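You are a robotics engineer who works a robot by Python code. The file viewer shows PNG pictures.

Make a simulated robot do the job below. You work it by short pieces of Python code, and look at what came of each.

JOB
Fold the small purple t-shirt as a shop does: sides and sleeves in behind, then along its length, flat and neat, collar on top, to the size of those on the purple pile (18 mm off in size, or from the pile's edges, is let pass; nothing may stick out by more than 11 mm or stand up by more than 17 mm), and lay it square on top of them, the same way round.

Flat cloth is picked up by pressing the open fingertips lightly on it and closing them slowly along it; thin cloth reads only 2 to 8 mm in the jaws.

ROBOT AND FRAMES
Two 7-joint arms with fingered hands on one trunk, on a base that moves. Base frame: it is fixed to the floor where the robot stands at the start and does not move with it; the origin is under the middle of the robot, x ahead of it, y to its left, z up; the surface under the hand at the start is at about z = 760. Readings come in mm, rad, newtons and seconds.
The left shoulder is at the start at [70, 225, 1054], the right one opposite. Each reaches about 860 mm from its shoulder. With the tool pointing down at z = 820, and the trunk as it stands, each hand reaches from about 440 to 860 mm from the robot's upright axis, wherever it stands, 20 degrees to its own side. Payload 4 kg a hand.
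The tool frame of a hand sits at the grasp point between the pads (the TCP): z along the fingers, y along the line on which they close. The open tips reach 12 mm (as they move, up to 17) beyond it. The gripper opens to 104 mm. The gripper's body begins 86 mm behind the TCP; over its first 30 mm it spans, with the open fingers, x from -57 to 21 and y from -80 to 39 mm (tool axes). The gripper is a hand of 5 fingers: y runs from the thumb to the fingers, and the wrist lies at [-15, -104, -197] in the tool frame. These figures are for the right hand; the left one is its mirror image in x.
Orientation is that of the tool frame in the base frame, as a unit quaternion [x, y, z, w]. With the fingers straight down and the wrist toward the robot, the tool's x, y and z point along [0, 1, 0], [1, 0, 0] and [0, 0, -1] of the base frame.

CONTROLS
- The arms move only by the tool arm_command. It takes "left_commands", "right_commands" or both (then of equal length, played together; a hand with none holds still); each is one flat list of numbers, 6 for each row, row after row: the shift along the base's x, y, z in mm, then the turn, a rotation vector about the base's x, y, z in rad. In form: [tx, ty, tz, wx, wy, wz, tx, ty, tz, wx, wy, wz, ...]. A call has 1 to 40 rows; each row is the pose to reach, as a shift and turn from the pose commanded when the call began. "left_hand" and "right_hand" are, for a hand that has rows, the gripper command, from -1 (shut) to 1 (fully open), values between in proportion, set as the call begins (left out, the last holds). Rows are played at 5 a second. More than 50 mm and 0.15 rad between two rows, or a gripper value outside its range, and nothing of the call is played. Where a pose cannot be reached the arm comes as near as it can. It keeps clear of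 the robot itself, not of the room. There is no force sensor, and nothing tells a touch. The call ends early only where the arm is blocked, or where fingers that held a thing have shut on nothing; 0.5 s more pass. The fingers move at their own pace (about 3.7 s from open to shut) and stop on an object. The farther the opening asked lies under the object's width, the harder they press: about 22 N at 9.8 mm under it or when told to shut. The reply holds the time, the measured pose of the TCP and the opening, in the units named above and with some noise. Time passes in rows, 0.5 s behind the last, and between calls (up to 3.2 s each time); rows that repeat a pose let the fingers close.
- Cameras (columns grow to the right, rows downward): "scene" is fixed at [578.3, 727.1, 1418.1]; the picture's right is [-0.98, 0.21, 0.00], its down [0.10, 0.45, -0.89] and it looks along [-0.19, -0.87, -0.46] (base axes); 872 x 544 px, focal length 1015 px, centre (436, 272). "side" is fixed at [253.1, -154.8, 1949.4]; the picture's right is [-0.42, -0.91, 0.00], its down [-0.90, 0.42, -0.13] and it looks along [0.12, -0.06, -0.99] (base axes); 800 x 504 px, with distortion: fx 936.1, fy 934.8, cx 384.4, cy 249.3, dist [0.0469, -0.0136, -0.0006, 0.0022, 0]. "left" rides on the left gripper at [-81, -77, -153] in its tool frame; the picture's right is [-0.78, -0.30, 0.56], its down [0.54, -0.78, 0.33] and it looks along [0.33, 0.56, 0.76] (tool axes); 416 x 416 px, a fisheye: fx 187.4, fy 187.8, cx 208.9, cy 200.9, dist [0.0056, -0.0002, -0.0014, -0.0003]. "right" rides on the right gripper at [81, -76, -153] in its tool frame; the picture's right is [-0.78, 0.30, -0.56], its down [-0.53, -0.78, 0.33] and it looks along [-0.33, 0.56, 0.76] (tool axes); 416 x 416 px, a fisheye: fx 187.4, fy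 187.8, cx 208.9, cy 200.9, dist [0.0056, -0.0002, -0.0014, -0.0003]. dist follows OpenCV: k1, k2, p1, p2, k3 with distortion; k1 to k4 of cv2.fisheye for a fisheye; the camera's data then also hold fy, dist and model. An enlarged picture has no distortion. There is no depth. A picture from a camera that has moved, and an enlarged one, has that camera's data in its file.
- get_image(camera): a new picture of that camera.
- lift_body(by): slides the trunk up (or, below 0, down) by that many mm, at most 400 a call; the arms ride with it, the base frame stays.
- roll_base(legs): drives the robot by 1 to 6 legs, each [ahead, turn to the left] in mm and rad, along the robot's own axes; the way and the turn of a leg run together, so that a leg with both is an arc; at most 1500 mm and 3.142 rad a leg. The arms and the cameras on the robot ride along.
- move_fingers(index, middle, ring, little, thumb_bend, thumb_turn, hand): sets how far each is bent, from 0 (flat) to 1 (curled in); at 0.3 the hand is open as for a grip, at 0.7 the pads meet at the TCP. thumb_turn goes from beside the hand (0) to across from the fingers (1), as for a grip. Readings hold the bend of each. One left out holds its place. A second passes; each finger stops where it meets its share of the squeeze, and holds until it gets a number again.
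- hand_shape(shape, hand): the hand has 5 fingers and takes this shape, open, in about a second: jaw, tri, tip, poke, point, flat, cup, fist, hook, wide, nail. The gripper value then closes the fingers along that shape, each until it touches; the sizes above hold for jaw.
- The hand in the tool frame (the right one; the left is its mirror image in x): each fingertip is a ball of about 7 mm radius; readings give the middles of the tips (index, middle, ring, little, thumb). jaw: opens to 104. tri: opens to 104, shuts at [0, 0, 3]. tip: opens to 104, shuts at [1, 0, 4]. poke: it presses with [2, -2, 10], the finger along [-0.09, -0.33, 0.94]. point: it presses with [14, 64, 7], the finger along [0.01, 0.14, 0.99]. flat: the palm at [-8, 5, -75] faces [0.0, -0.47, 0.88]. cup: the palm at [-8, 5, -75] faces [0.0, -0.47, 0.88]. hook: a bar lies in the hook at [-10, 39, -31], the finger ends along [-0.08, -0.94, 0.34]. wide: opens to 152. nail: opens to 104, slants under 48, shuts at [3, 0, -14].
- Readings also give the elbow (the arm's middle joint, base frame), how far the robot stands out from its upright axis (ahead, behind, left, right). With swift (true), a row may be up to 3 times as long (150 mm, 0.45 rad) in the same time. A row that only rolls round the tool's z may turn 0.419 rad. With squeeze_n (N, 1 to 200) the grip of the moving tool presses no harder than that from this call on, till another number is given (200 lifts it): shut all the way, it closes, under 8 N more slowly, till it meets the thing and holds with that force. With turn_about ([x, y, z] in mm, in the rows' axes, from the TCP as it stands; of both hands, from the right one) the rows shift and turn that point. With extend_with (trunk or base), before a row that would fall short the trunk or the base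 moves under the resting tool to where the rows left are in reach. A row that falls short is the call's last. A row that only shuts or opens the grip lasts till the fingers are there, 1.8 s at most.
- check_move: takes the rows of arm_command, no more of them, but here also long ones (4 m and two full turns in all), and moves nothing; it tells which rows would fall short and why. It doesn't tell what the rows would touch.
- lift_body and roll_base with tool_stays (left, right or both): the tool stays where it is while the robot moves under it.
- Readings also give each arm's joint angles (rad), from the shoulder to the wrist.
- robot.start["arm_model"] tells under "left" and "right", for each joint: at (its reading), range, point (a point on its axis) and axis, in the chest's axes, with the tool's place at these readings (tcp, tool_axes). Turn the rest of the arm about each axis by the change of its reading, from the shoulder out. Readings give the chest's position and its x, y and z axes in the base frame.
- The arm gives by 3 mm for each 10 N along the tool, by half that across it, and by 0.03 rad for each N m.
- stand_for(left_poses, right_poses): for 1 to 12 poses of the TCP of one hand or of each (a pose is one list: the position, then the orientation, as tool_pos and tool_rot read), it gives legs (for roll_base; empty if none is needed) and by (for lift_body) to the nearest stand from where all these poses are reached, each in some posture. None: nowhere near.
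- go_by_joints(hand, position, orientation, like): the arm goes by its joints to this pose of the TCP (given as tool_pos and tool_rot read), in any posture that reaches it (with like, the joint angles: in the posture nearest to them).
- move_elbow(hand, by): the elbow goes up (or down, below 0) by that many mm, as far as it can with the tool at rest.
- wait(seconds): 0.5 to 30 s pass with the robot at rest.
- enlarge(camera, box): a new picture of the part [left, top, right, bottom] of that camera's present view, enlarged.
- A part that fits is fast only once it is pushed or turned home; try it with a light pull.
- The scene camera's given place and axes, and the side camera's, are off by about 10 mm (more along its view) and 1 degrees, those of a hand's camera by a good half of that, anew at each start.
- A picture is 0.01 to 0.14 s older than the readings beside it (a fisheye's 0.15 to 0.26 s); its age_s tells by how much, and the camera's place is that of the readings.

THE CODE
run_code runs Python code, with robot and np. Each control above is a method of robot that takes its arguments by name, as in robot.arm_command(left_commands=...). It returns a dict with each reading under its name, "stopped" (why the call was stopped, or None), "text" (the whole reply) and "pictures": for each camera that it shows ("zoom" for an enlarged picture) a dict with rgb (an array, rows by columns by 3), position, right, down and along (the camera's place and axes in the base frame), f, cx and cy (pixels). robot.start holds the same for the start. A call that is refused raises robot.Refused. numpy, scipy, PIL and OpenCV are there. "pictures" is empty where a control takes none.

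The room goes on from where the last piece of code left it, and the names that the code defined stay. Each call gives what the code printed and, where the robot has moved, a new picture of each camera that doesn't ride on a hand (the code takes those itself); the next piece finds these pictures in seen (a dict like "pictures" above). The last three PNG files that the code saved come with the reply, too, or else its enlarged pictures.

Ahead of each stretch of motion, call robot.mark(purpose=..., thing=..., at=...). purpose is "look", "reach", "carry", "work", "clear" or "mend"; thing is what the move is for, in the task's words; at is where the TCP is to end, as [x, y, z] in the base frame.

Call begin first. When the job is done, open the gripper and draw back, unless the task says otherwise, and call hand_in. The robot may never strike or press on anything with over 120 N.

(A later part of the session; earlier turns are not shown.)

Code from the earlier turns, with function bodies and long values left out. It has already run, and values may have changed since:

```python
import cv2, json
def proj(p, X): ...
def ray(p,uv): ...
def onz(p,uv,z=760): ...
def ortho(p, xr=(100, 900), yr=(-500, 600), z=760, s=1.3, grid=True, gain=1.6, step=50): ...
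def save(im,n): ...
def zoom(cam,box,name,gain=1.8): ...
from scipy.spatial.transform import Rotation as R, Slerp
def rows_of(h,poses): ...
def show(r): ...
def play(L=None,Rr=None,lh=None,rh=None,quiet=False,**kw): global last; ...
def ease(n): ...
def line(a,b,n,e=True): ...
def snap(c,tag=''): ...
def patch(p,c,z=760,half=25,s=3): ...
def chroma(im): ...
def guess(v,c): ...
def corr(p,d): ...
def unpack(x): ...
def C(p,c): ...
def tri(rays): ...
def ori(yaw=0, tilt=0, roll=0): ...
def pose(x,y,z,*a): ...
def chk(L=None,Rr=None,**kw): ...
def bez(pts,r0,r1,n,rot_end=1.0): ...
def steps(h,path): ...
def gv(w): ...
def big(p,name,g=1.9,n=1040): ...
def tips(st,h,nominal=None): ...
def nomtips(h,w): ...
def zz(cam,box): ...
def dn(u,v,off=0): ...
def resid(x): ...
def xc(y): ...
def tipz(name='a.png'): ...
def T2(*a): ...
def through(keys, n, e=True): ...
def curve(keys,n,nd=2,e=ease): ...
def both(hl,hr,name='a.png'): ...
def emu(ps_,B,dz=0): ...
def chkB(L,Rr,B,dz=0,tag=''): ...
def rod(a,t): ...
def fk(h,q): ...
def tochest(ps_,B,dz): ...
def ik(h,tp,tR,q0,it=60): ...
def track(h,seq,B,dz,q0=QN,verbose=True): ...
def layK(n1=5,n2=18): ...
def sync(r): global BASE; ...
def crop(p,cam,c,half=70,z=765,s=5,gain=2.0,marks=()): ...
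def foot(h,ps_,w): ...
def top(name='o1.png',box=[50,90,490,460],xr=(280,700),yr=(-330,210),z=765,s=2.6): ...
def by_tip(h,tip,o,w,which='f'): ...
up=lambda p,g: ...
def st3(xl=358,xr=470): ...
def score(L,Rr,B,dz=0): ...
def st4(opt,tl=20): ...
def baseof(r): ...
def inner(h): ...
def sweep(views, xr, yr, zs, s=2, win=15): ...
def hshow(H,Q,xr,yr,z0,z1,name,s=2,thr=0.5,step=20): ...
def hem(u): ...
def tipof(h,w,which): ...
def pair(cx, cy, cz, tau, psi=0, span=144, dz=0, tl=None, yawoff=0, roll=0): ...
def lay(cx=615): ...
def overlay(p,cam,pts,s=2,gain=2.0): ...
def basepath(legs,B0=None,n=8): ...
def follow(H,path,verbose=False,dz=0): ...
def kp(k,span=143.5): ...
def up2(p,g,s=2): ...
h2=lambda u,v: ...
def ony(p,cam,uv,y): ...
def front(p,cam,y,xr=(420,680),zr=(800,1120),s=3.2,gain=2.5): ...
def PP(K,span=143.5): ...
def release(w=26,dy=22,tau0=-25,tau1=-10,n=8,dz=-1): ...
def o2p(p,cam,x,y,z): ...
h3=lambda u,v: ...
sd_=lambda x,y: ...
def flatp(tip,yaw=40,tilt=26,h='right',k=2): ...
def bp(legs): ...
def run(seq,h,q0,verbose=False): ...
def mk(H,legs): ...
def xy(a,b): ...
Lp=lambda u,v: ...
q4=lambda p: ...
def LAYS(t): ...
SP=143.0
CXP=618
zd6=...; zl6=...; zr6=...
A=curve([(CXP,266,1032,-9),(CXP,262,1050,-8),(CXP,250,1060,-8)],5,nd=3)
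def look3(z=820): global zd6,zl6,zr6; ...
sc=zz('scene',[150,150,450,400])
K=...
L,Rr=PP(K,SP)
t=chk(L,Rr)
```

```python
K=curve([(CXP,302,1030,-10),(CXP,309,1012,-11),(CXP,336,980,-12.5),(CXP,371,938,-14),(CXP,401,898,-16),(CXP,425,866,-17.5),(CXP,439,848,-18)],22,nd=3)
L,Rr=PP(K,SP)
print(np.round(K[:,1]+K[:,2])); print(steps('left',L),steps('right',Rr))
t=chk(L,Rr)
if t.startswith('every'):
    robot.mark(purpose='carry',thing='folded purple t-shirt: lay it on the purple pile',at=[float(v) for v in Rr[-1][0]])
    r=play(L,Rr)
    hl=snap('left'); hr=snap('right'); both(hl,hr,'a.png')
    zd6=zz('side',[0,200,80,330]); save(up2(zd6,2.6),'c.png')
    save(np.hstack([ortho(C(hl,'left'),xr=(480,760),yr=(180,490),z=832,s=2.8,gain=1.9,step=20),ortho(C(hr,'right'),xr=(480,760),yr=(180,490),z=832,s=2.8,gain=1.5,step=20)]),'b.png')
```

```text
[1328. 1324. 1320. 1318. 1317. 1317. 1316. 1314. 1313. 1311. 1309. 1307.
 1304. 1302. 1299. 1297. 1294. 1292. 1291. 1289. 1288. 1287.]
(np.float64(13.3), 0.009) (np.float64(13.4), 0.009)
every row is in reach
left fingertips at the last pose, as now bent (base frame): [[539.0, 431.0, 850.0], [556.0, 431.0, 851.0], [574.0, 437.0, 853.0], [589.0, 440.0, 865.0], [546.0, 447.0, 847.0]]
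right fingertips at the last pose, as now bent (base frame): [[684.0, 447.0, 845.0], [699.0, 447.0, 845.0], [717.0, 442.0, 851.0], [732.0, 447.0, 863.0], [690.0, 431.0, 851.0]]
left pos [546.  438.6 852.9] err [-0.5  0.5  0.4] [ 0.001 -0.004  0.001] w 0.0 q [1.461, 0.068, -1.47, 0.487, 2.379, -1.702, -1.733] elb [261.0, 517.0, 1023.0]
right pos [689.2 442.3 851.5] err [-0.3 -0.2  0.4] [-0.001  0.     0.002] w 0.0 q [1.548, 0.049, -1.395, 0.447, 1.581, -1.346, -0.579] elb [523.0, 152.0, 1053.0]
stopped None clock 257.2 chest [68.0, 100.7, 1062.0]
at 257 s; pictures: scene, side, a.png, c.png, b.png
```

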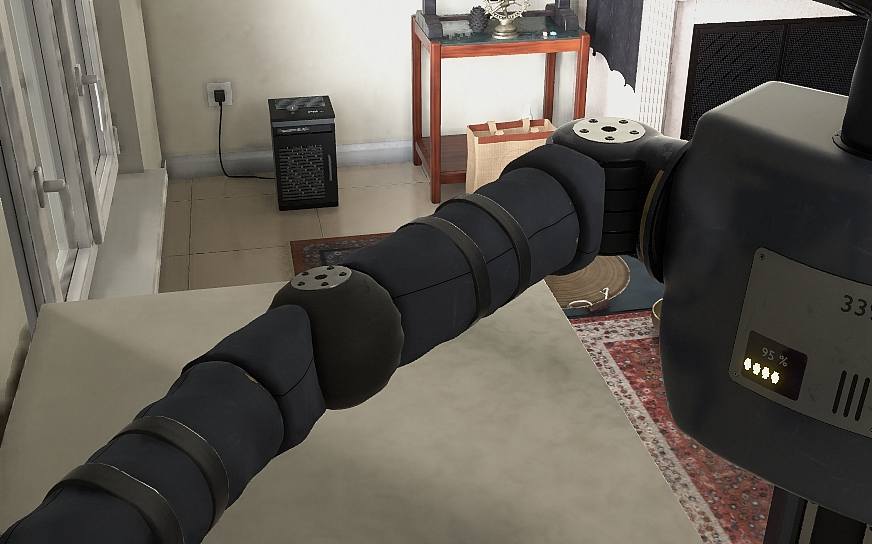

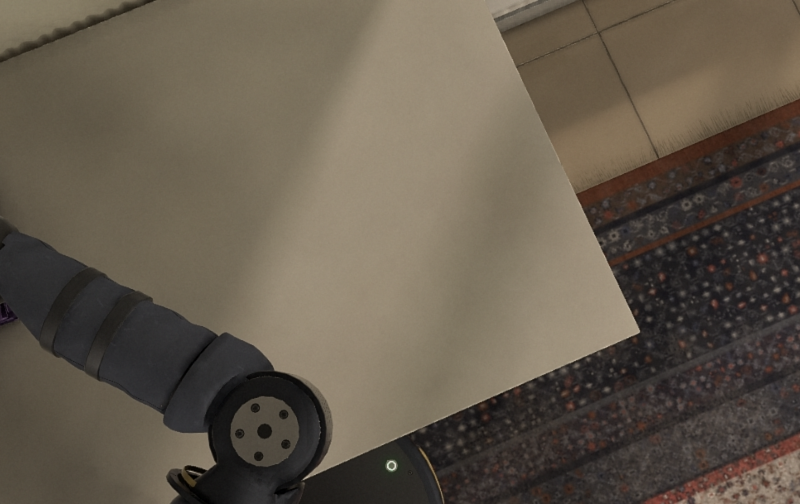

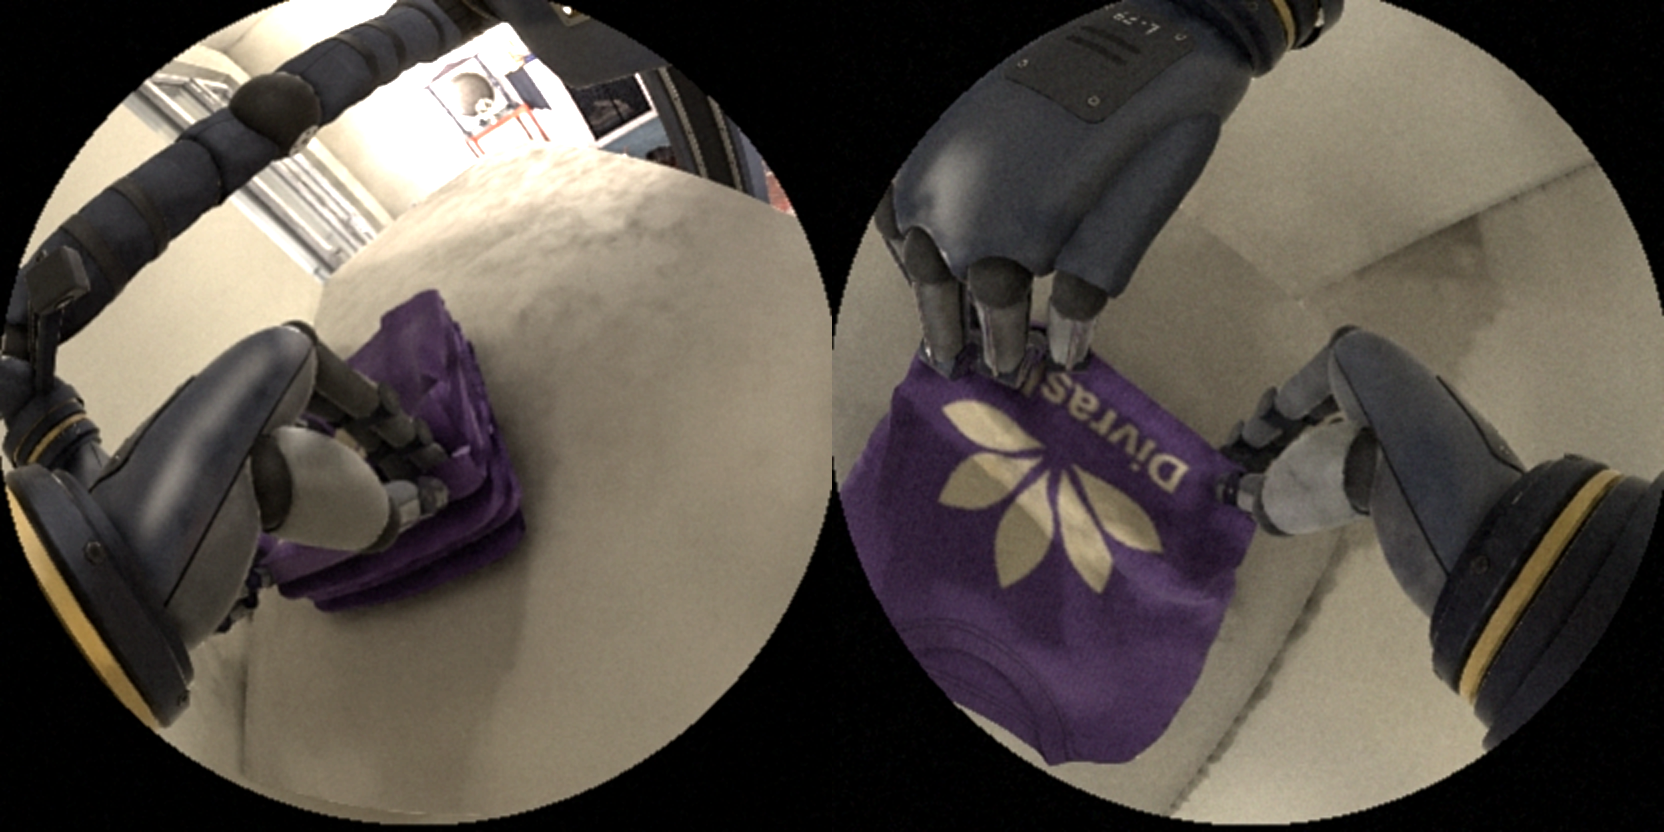

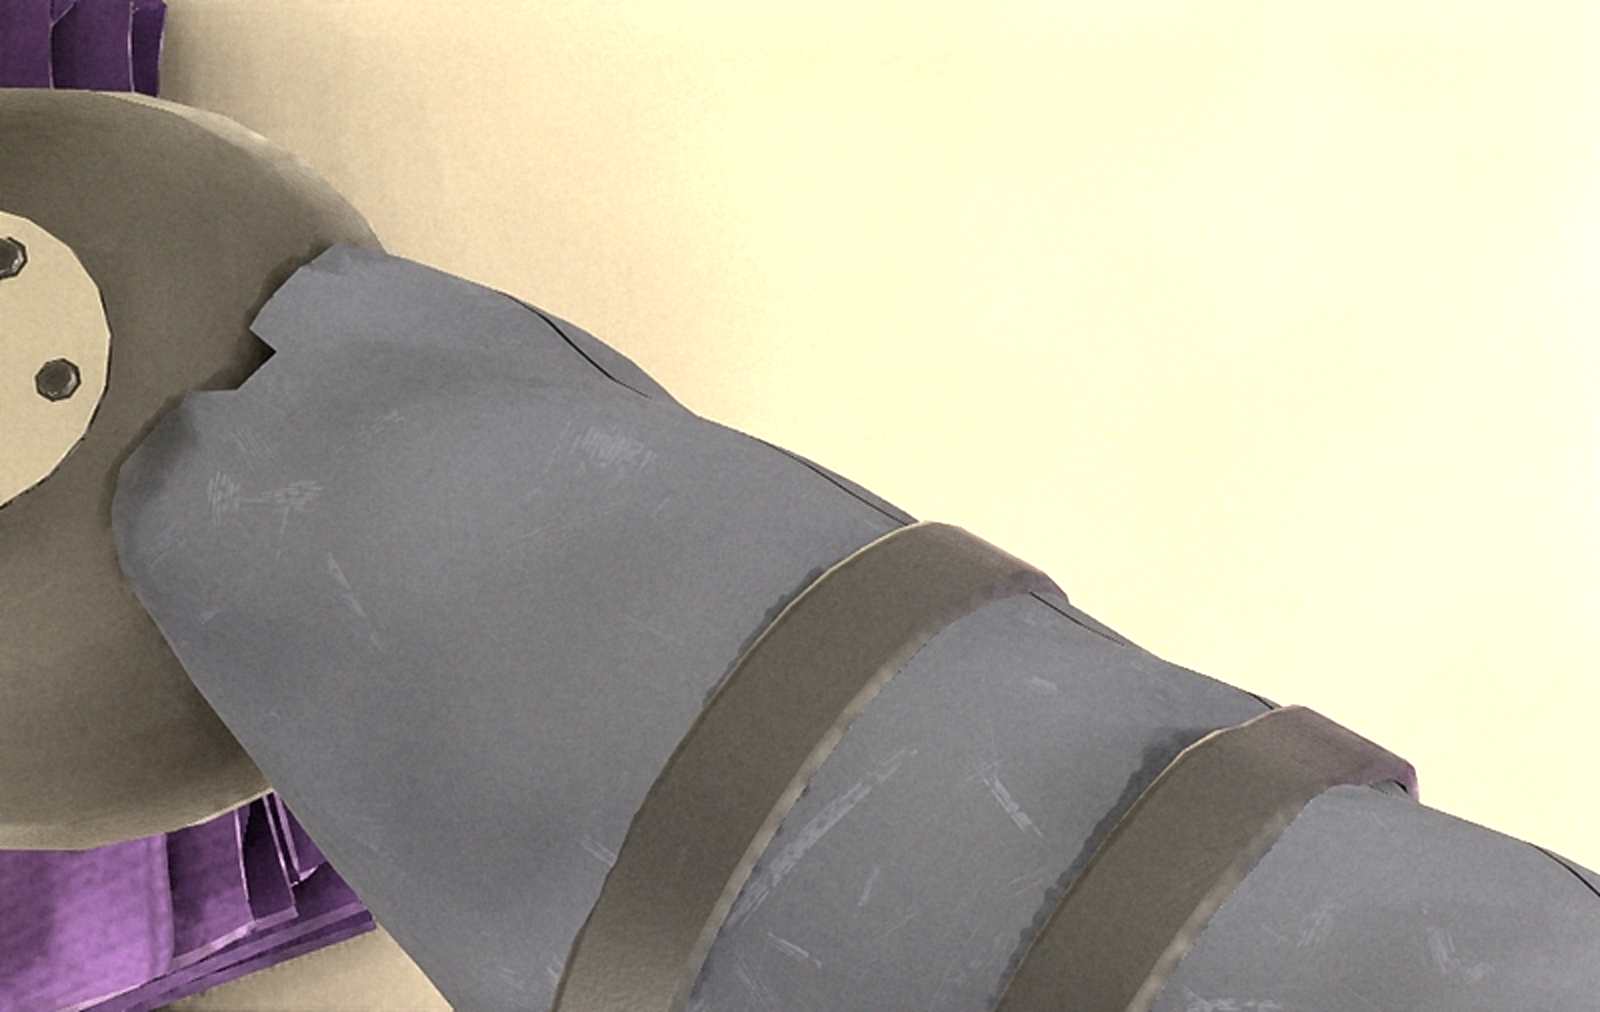

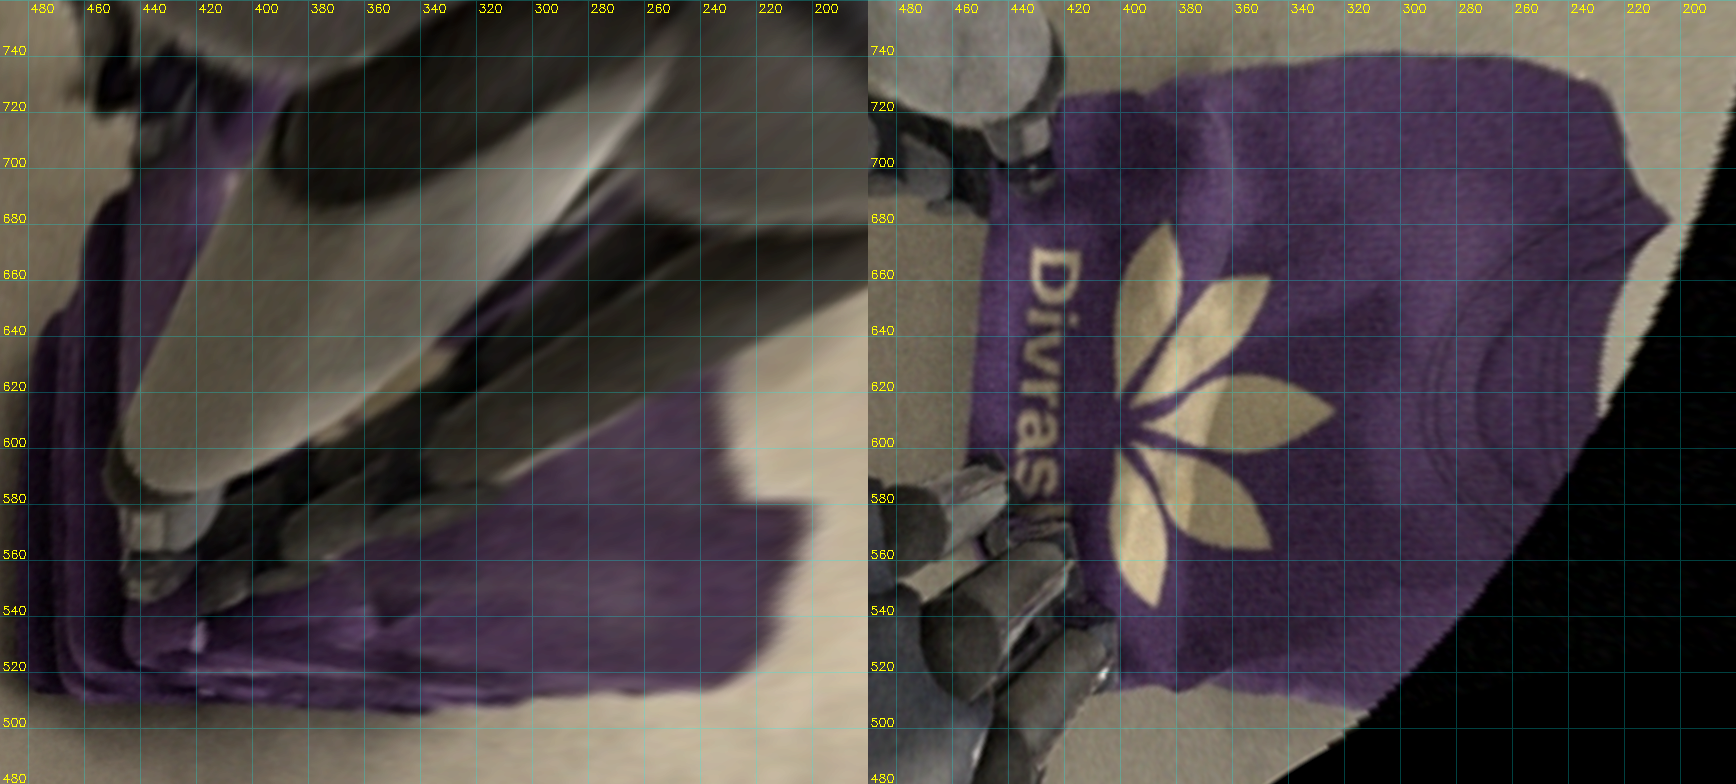

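```python
zl7=zz('left',[150,130,290,310]); zr7=zz('right',[0,160,230,400])
save(np.hstack([cv2.resize(up2(zl7,2.6),(700,900)),cv2.resize(up2(zr7,2.0),(862,900))]),'a.png')
save(np.hstack([ortho(C(zd6,'side'),xr=(490,600),yr=(190,290),z=z,s=6,gain=2.2,step=10) for z in (820,830,840)]),'b.png')
xr=(500,740);yr=(190,470)
H,Q=sweep([(zl7,'left'),(zr7,'right')],xr,yr,np.arange(815,865,1.0),s=2,win=15); hshow(H,Q,xr,yr,815,860,'c.png')
```

```text
at 257 s; pictures: a.png, b.png, c.png
```

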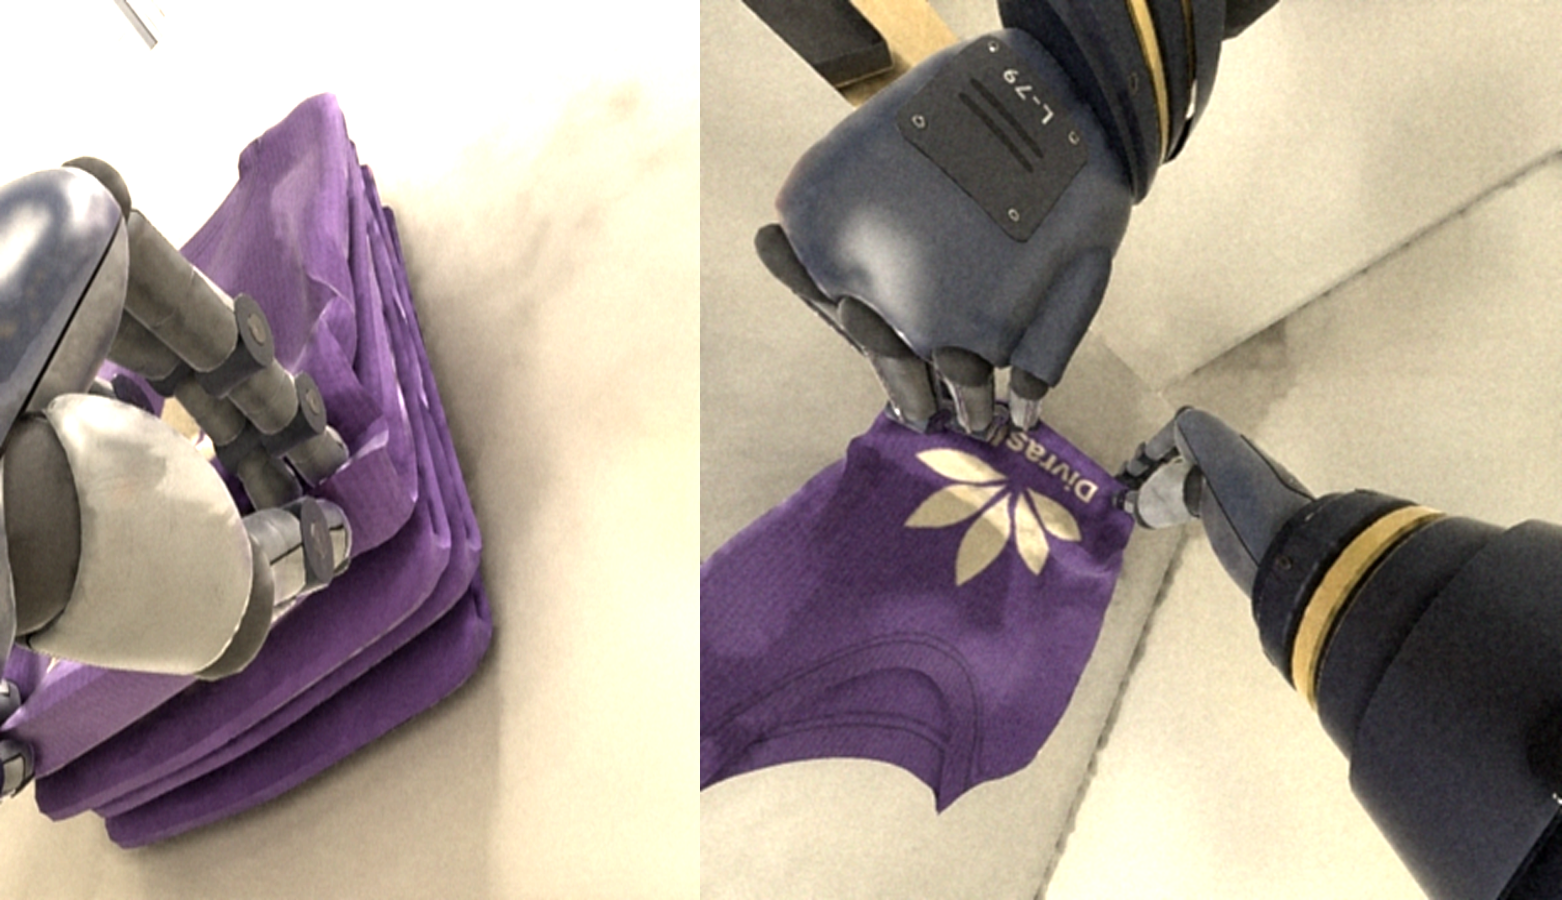

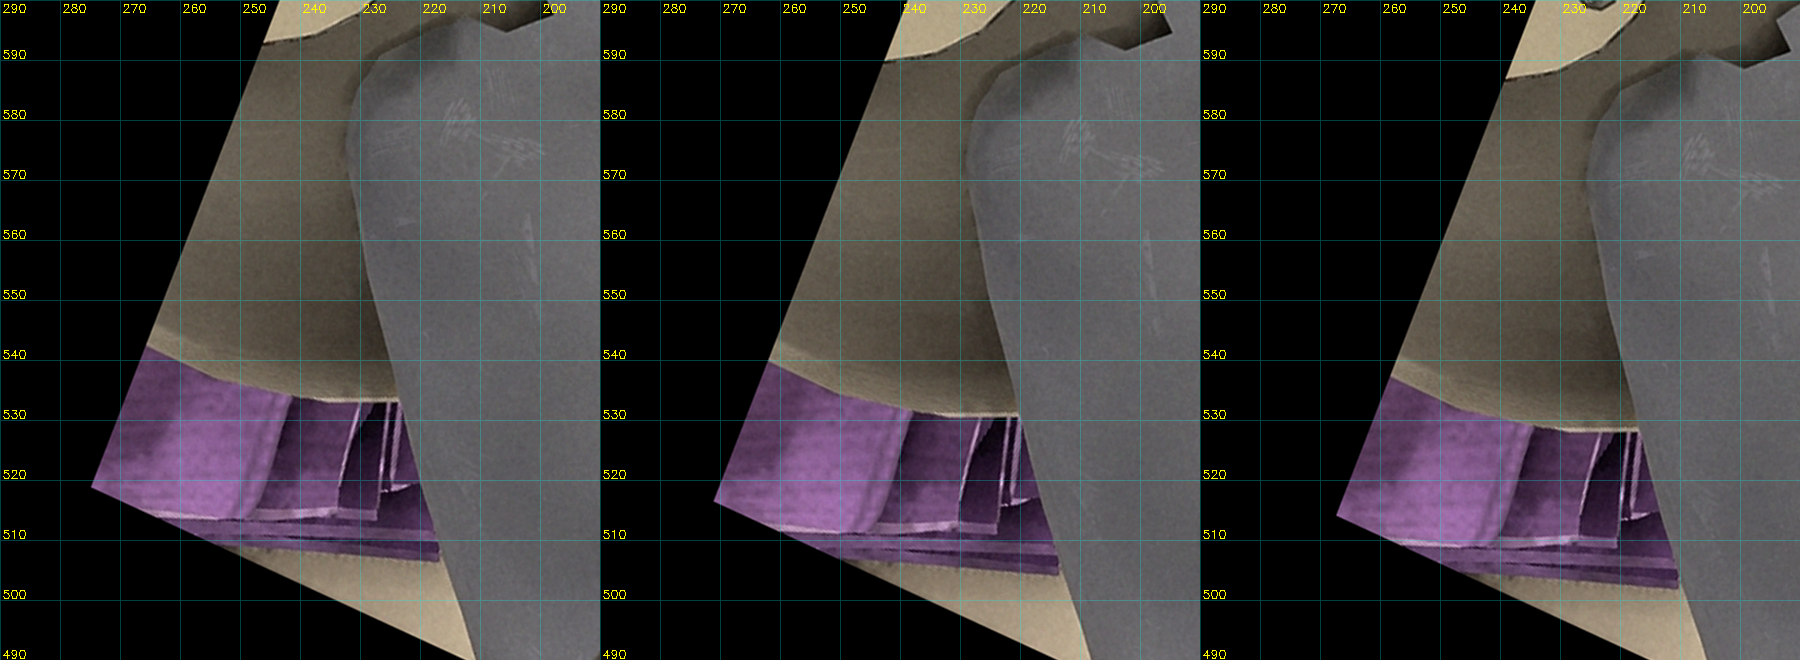

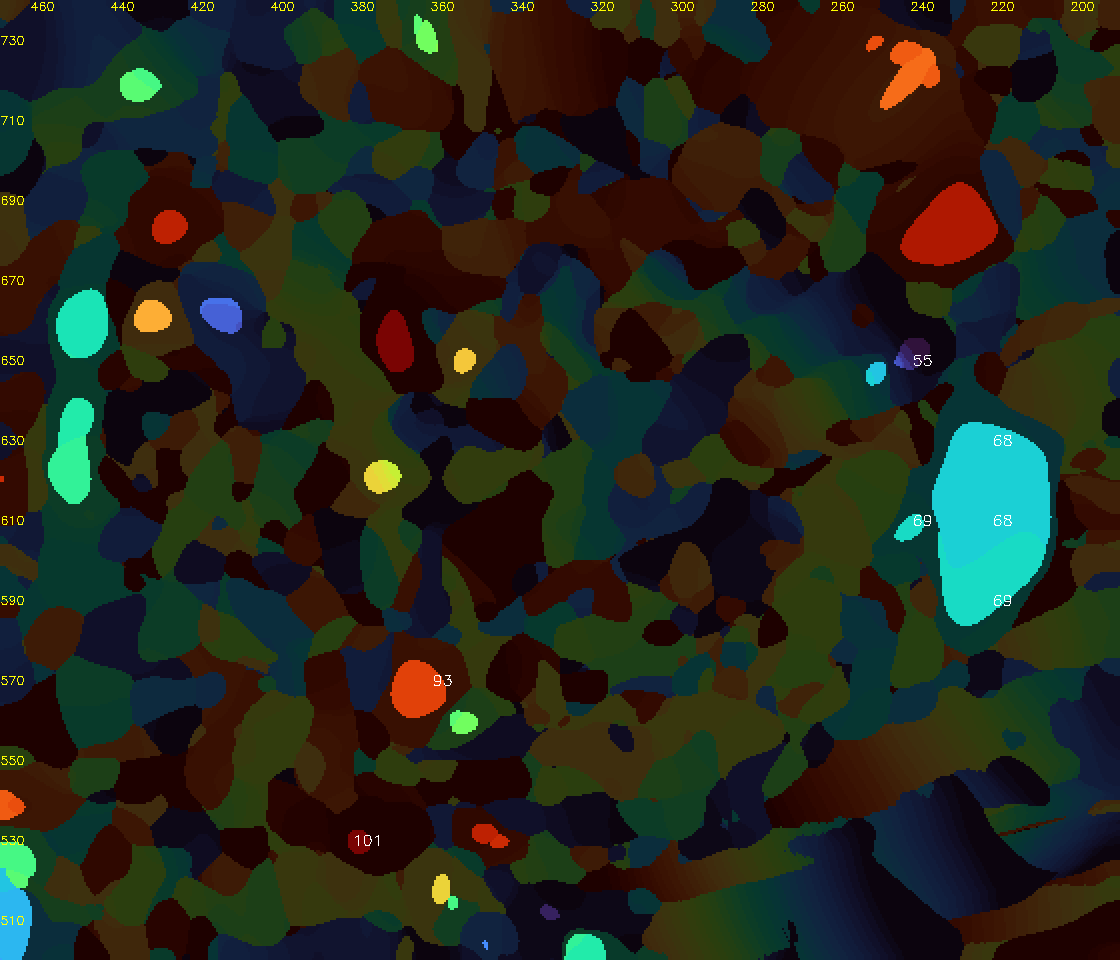

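```python
for tau in (-18,-17,-16,-14,-12):
    K=curve([(CXP,439,848,-18),(CXP,449,844,tau)],4,nd=3)
    L,Rr=PP(K,SP)
    t=chk(L,Rr)
    if t.startswith('every'): break
print(tau)
if t.startswith('every'):
    r=play(L,Rr)
    zl7=zz('left',[150,130,290,310]); zr7=zz('right',[0,160,230,400])
    save(np.hstack([cv2.resize(up2(zl7,2.2),(700,900)),cv2.resize(up2(zr7,2.2),(862,900))]),'a.png')
    zd6=zz('side',[0,200,80,330])
    save(np.hstack([ortho(C(zd6,'side'),xr=(490,600),yr=(190,290),z=z,s=6,gain=2.2,step=10) for z in (820,830,840)]),'c.png')
    save(np.hstack([ortho(C(zl7,'left'),xr=(480,760),yr=(180,490),z=832,s=2.8,gain=1.9,step=20),ortho(C(zr7,'right'),xr=(480,760),yr=(180,490),z=835,s=2.8,gain=2.0,step=20)]),'b.png')
```

```text
every row is in reach
left fingertips at the last pose, as now bent (base frame): [[539.0, 441.0, 846.0], [556.0, 441.0, 847.0], [574.0, 447.0, 849.0], [589.0, 450.0, 861.0], [546.0, 457.0, 843.0]]
right fingertips at the last pose, as now bent (base frame): [[684.0, 457.0, 841.0], [699.0, 456.0, 841.0], [717.0, 452.0, 847.0], [732.0, 457.0, 859.0], [690.0, 441.0, 847.0]]
-18
left pos [545.8 448.2 848.5] err [-0.7  0.1  0. ] [ 0.001 -0.006  0.001] w 0.0 q [1.459, 0.038, -1.468, 0.398, 2.368, -1.742, -1.778] elb [266.0, 509.0, 1022.0]
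right pos [689.4 452.3 847.5] err [-0.1 -0.2  0.4] [-0.001  0.     0.002] w 0.0 q [1.557, -0.063, -1.381, 0.236, 1.588, -1.342, -0.681] elb [500.0, 181.0, 1056.0]
stopped None clock 258.5 chest [67.8, 100.9, 1062.0]
at 259 s; pictures: scene, side, a.png, c.png, b.png
```

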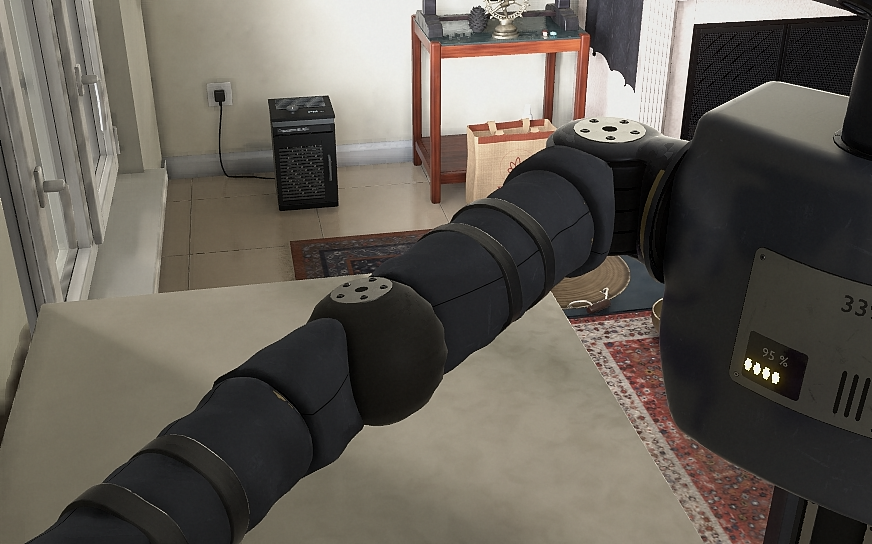

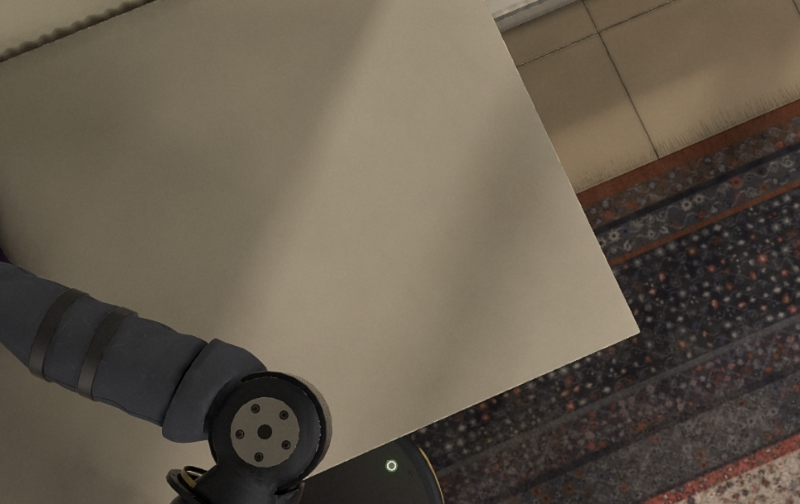

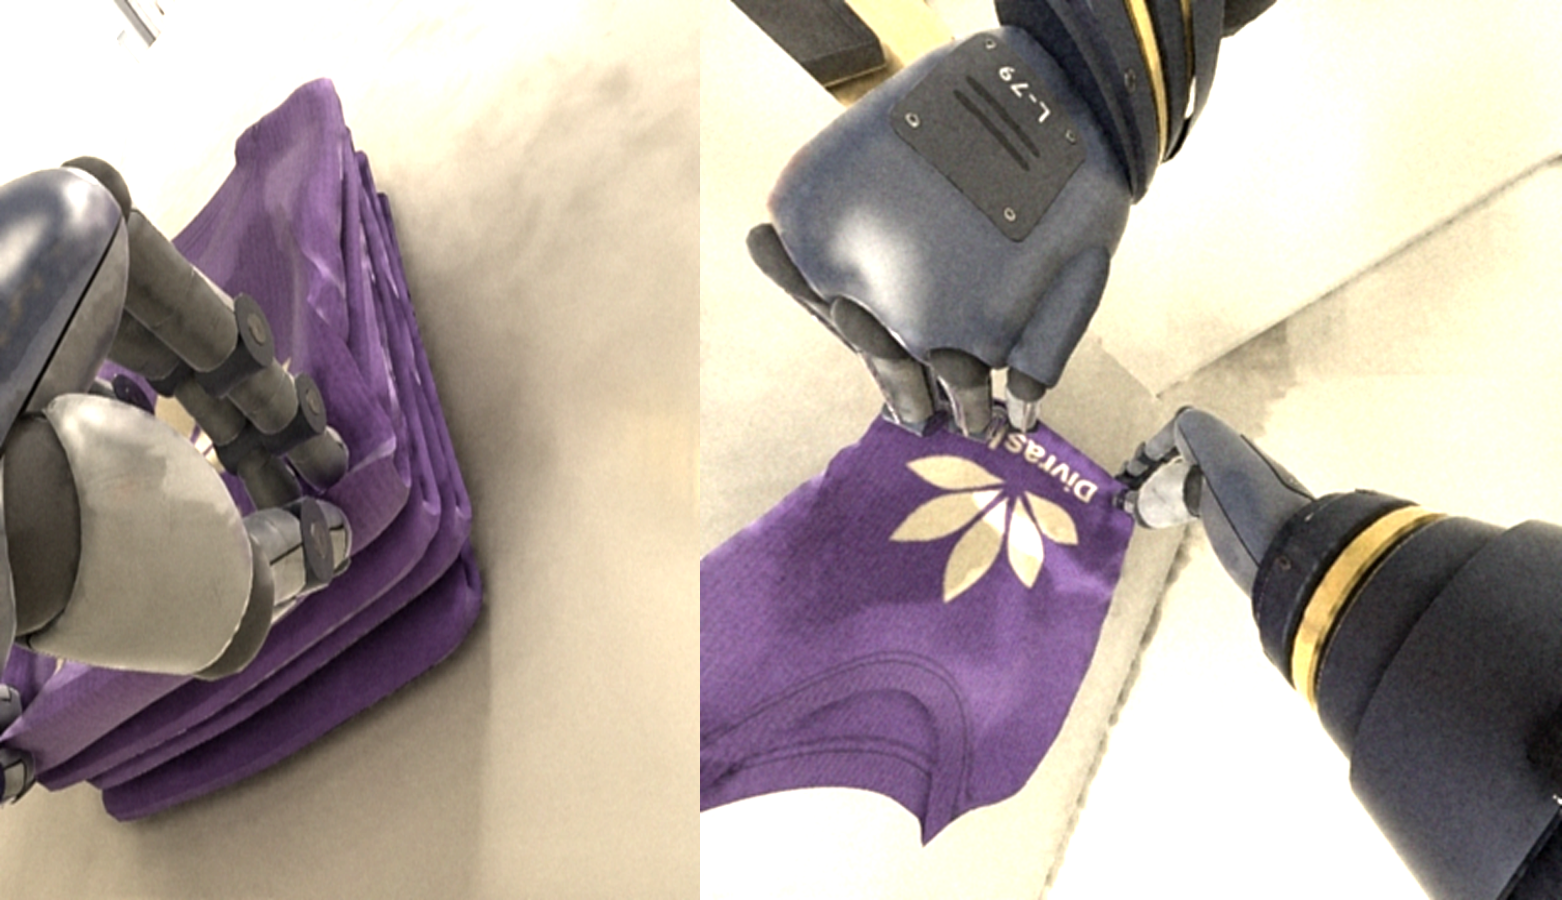

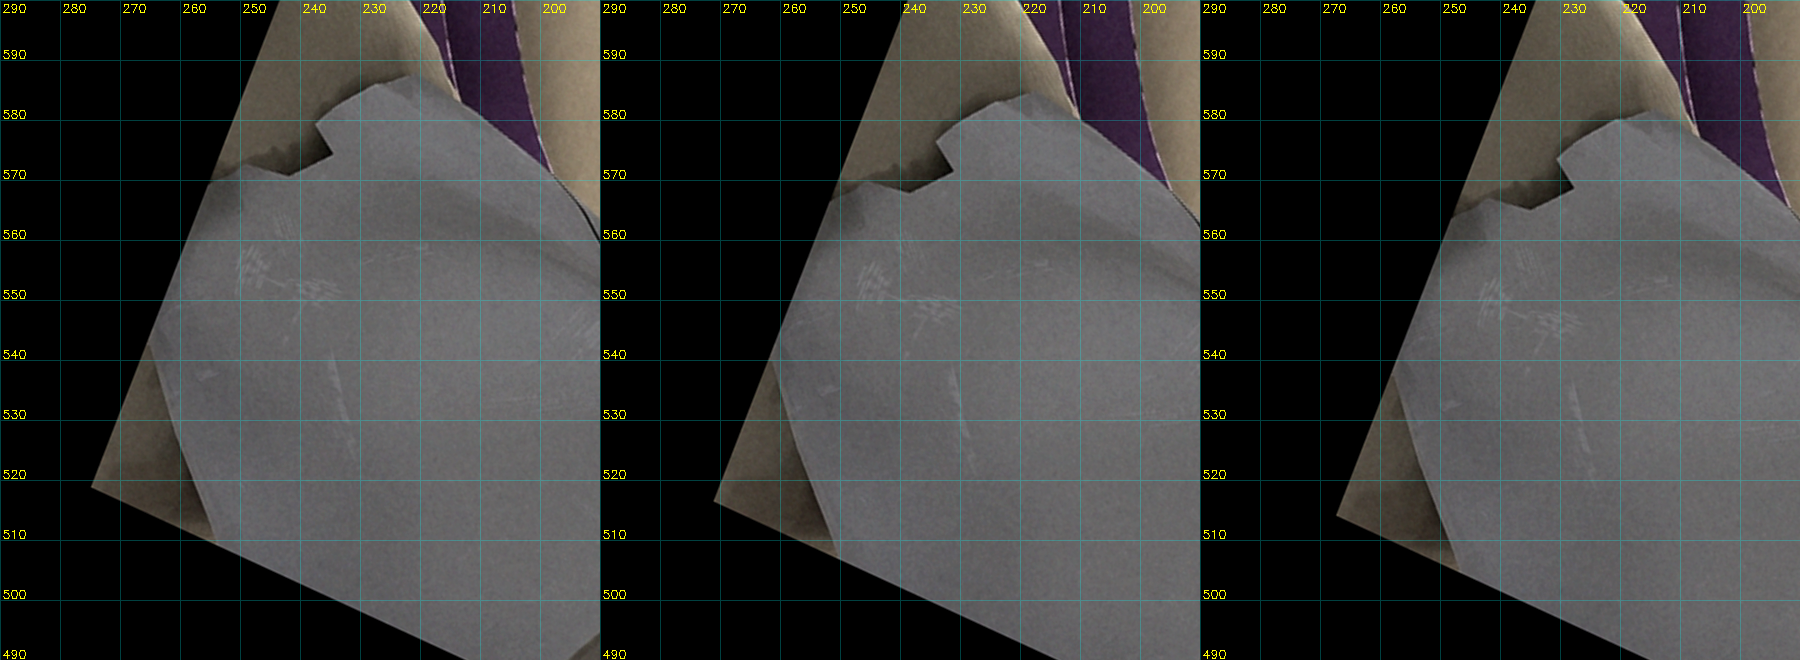

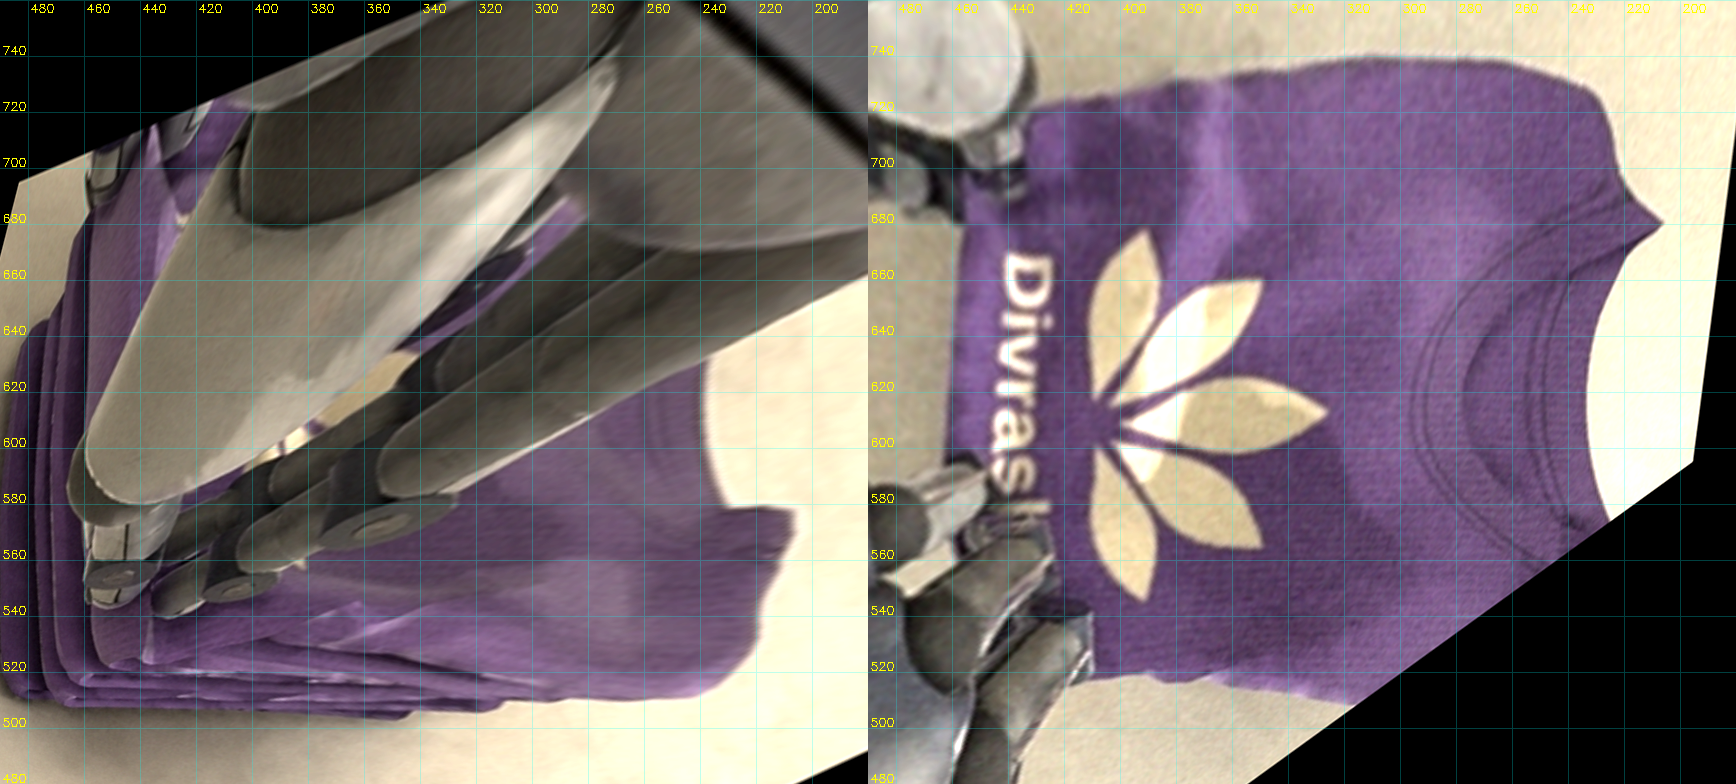

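```python
L,_=release(w=26,dy=10,tau0=-18,tau1=-8,n=8,dz=1)
_,Rr=release(w=26,dy=15,tau0=-18,tau1=-6,n=8,dz=0)
# rise on, flowing
def rise(p,dz,dy,n,o1=None):
    out=[]
    for u in ease(n):
        o=p[1] if o1 is None else R.from_rotvec((o1*p[1].inv()).as_rotvec()*u)*p[1]
        out.append((p[0]+np.array([0,dy*u*u,dz*u]),o))
    return out
L+=rise(L[-1],90,-25,8); Rr+=rise(Rr[-1],90,-25,8)
print(steps('left',L),steps('right',Rr)); print(np.round(L[7][0]),np.round(Rr[7][0]))
t=chk(L,Rr)
if t.startswith('every'):
    robot.mark(purpose='clear',thing='folded purple t-shirt on the pile: let go',at=[float(v) for v in Rr[-1][0]])
    r=play(L,Rr,gv(26),gv(26))
    hl=snap('left'); hr=snap('right'); both(hl,hr,'c.png')
    zl8=zz('left',[140,130,300,330]); zr8=zz('right',[20,150,240,370])
    save(np.hstack([cv2.resize(up2(zl8,2.2),(720,900)),cv2.resize(up2(zr8,2.2),(900,900))]),'a.png')
    save(np.hstack([ortho(C(zl8,'left'),xr=(480,760),yr=(180,490),z=836,s=2.8,gain=1.9,step=20),ortho(C(zr8,'right'),xr=(480,760),yr=(180,490),z=836,s=2.8,gain=2.0,step=20)]),'b.png')
```

```text
(np.float64(15.0), 0.022) (np.float64(15.0), 0.026)
[546. 469. 850.] [690. 479. 848.]
every row is in reach
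left fingertips at the last pose, as now bent (base frame): [[539.0, 438.0, 936.0], [556.0, 438.0, 937.0], [574.0, 443.0, 939.0], [589.0, 444.0, 952.0], [546.0, 454.0, 936.0]]
right fingertips at the last pose, as now bent (base frame): [[684.0, 459.0, 933.0], [699.0, 458.0, 933.0], [717.0, 454.0, 937.0], [732.0, 456.0, 950.0], [690.0, 443.0, 935.0]]
left pos [546.1 444.9 939.7] err [-0.4  0.7  0.2] [-0.002  0.004  0.002] w 27.3 q [1.649, 0.094, -1.518, 0.607, 2.358, -1.716, -1.569] elb [257.0, 524.0, 1085.0]
right pos [689.7 454.3 938.2] err [0.2 0.5 0.4] [ 0.003 -0.     0.   ] w 26.1 q [1.63, 0.204, -1.337, 0.695, 1.665, -1.286, -0.482] elb [549.0, 108.0, 1082.0]
stopped None clock 262.3 chest [68.2, 101.0, 1062.7]
at 262 s; pictures: scene, side, c.png, a.png, b.png
```

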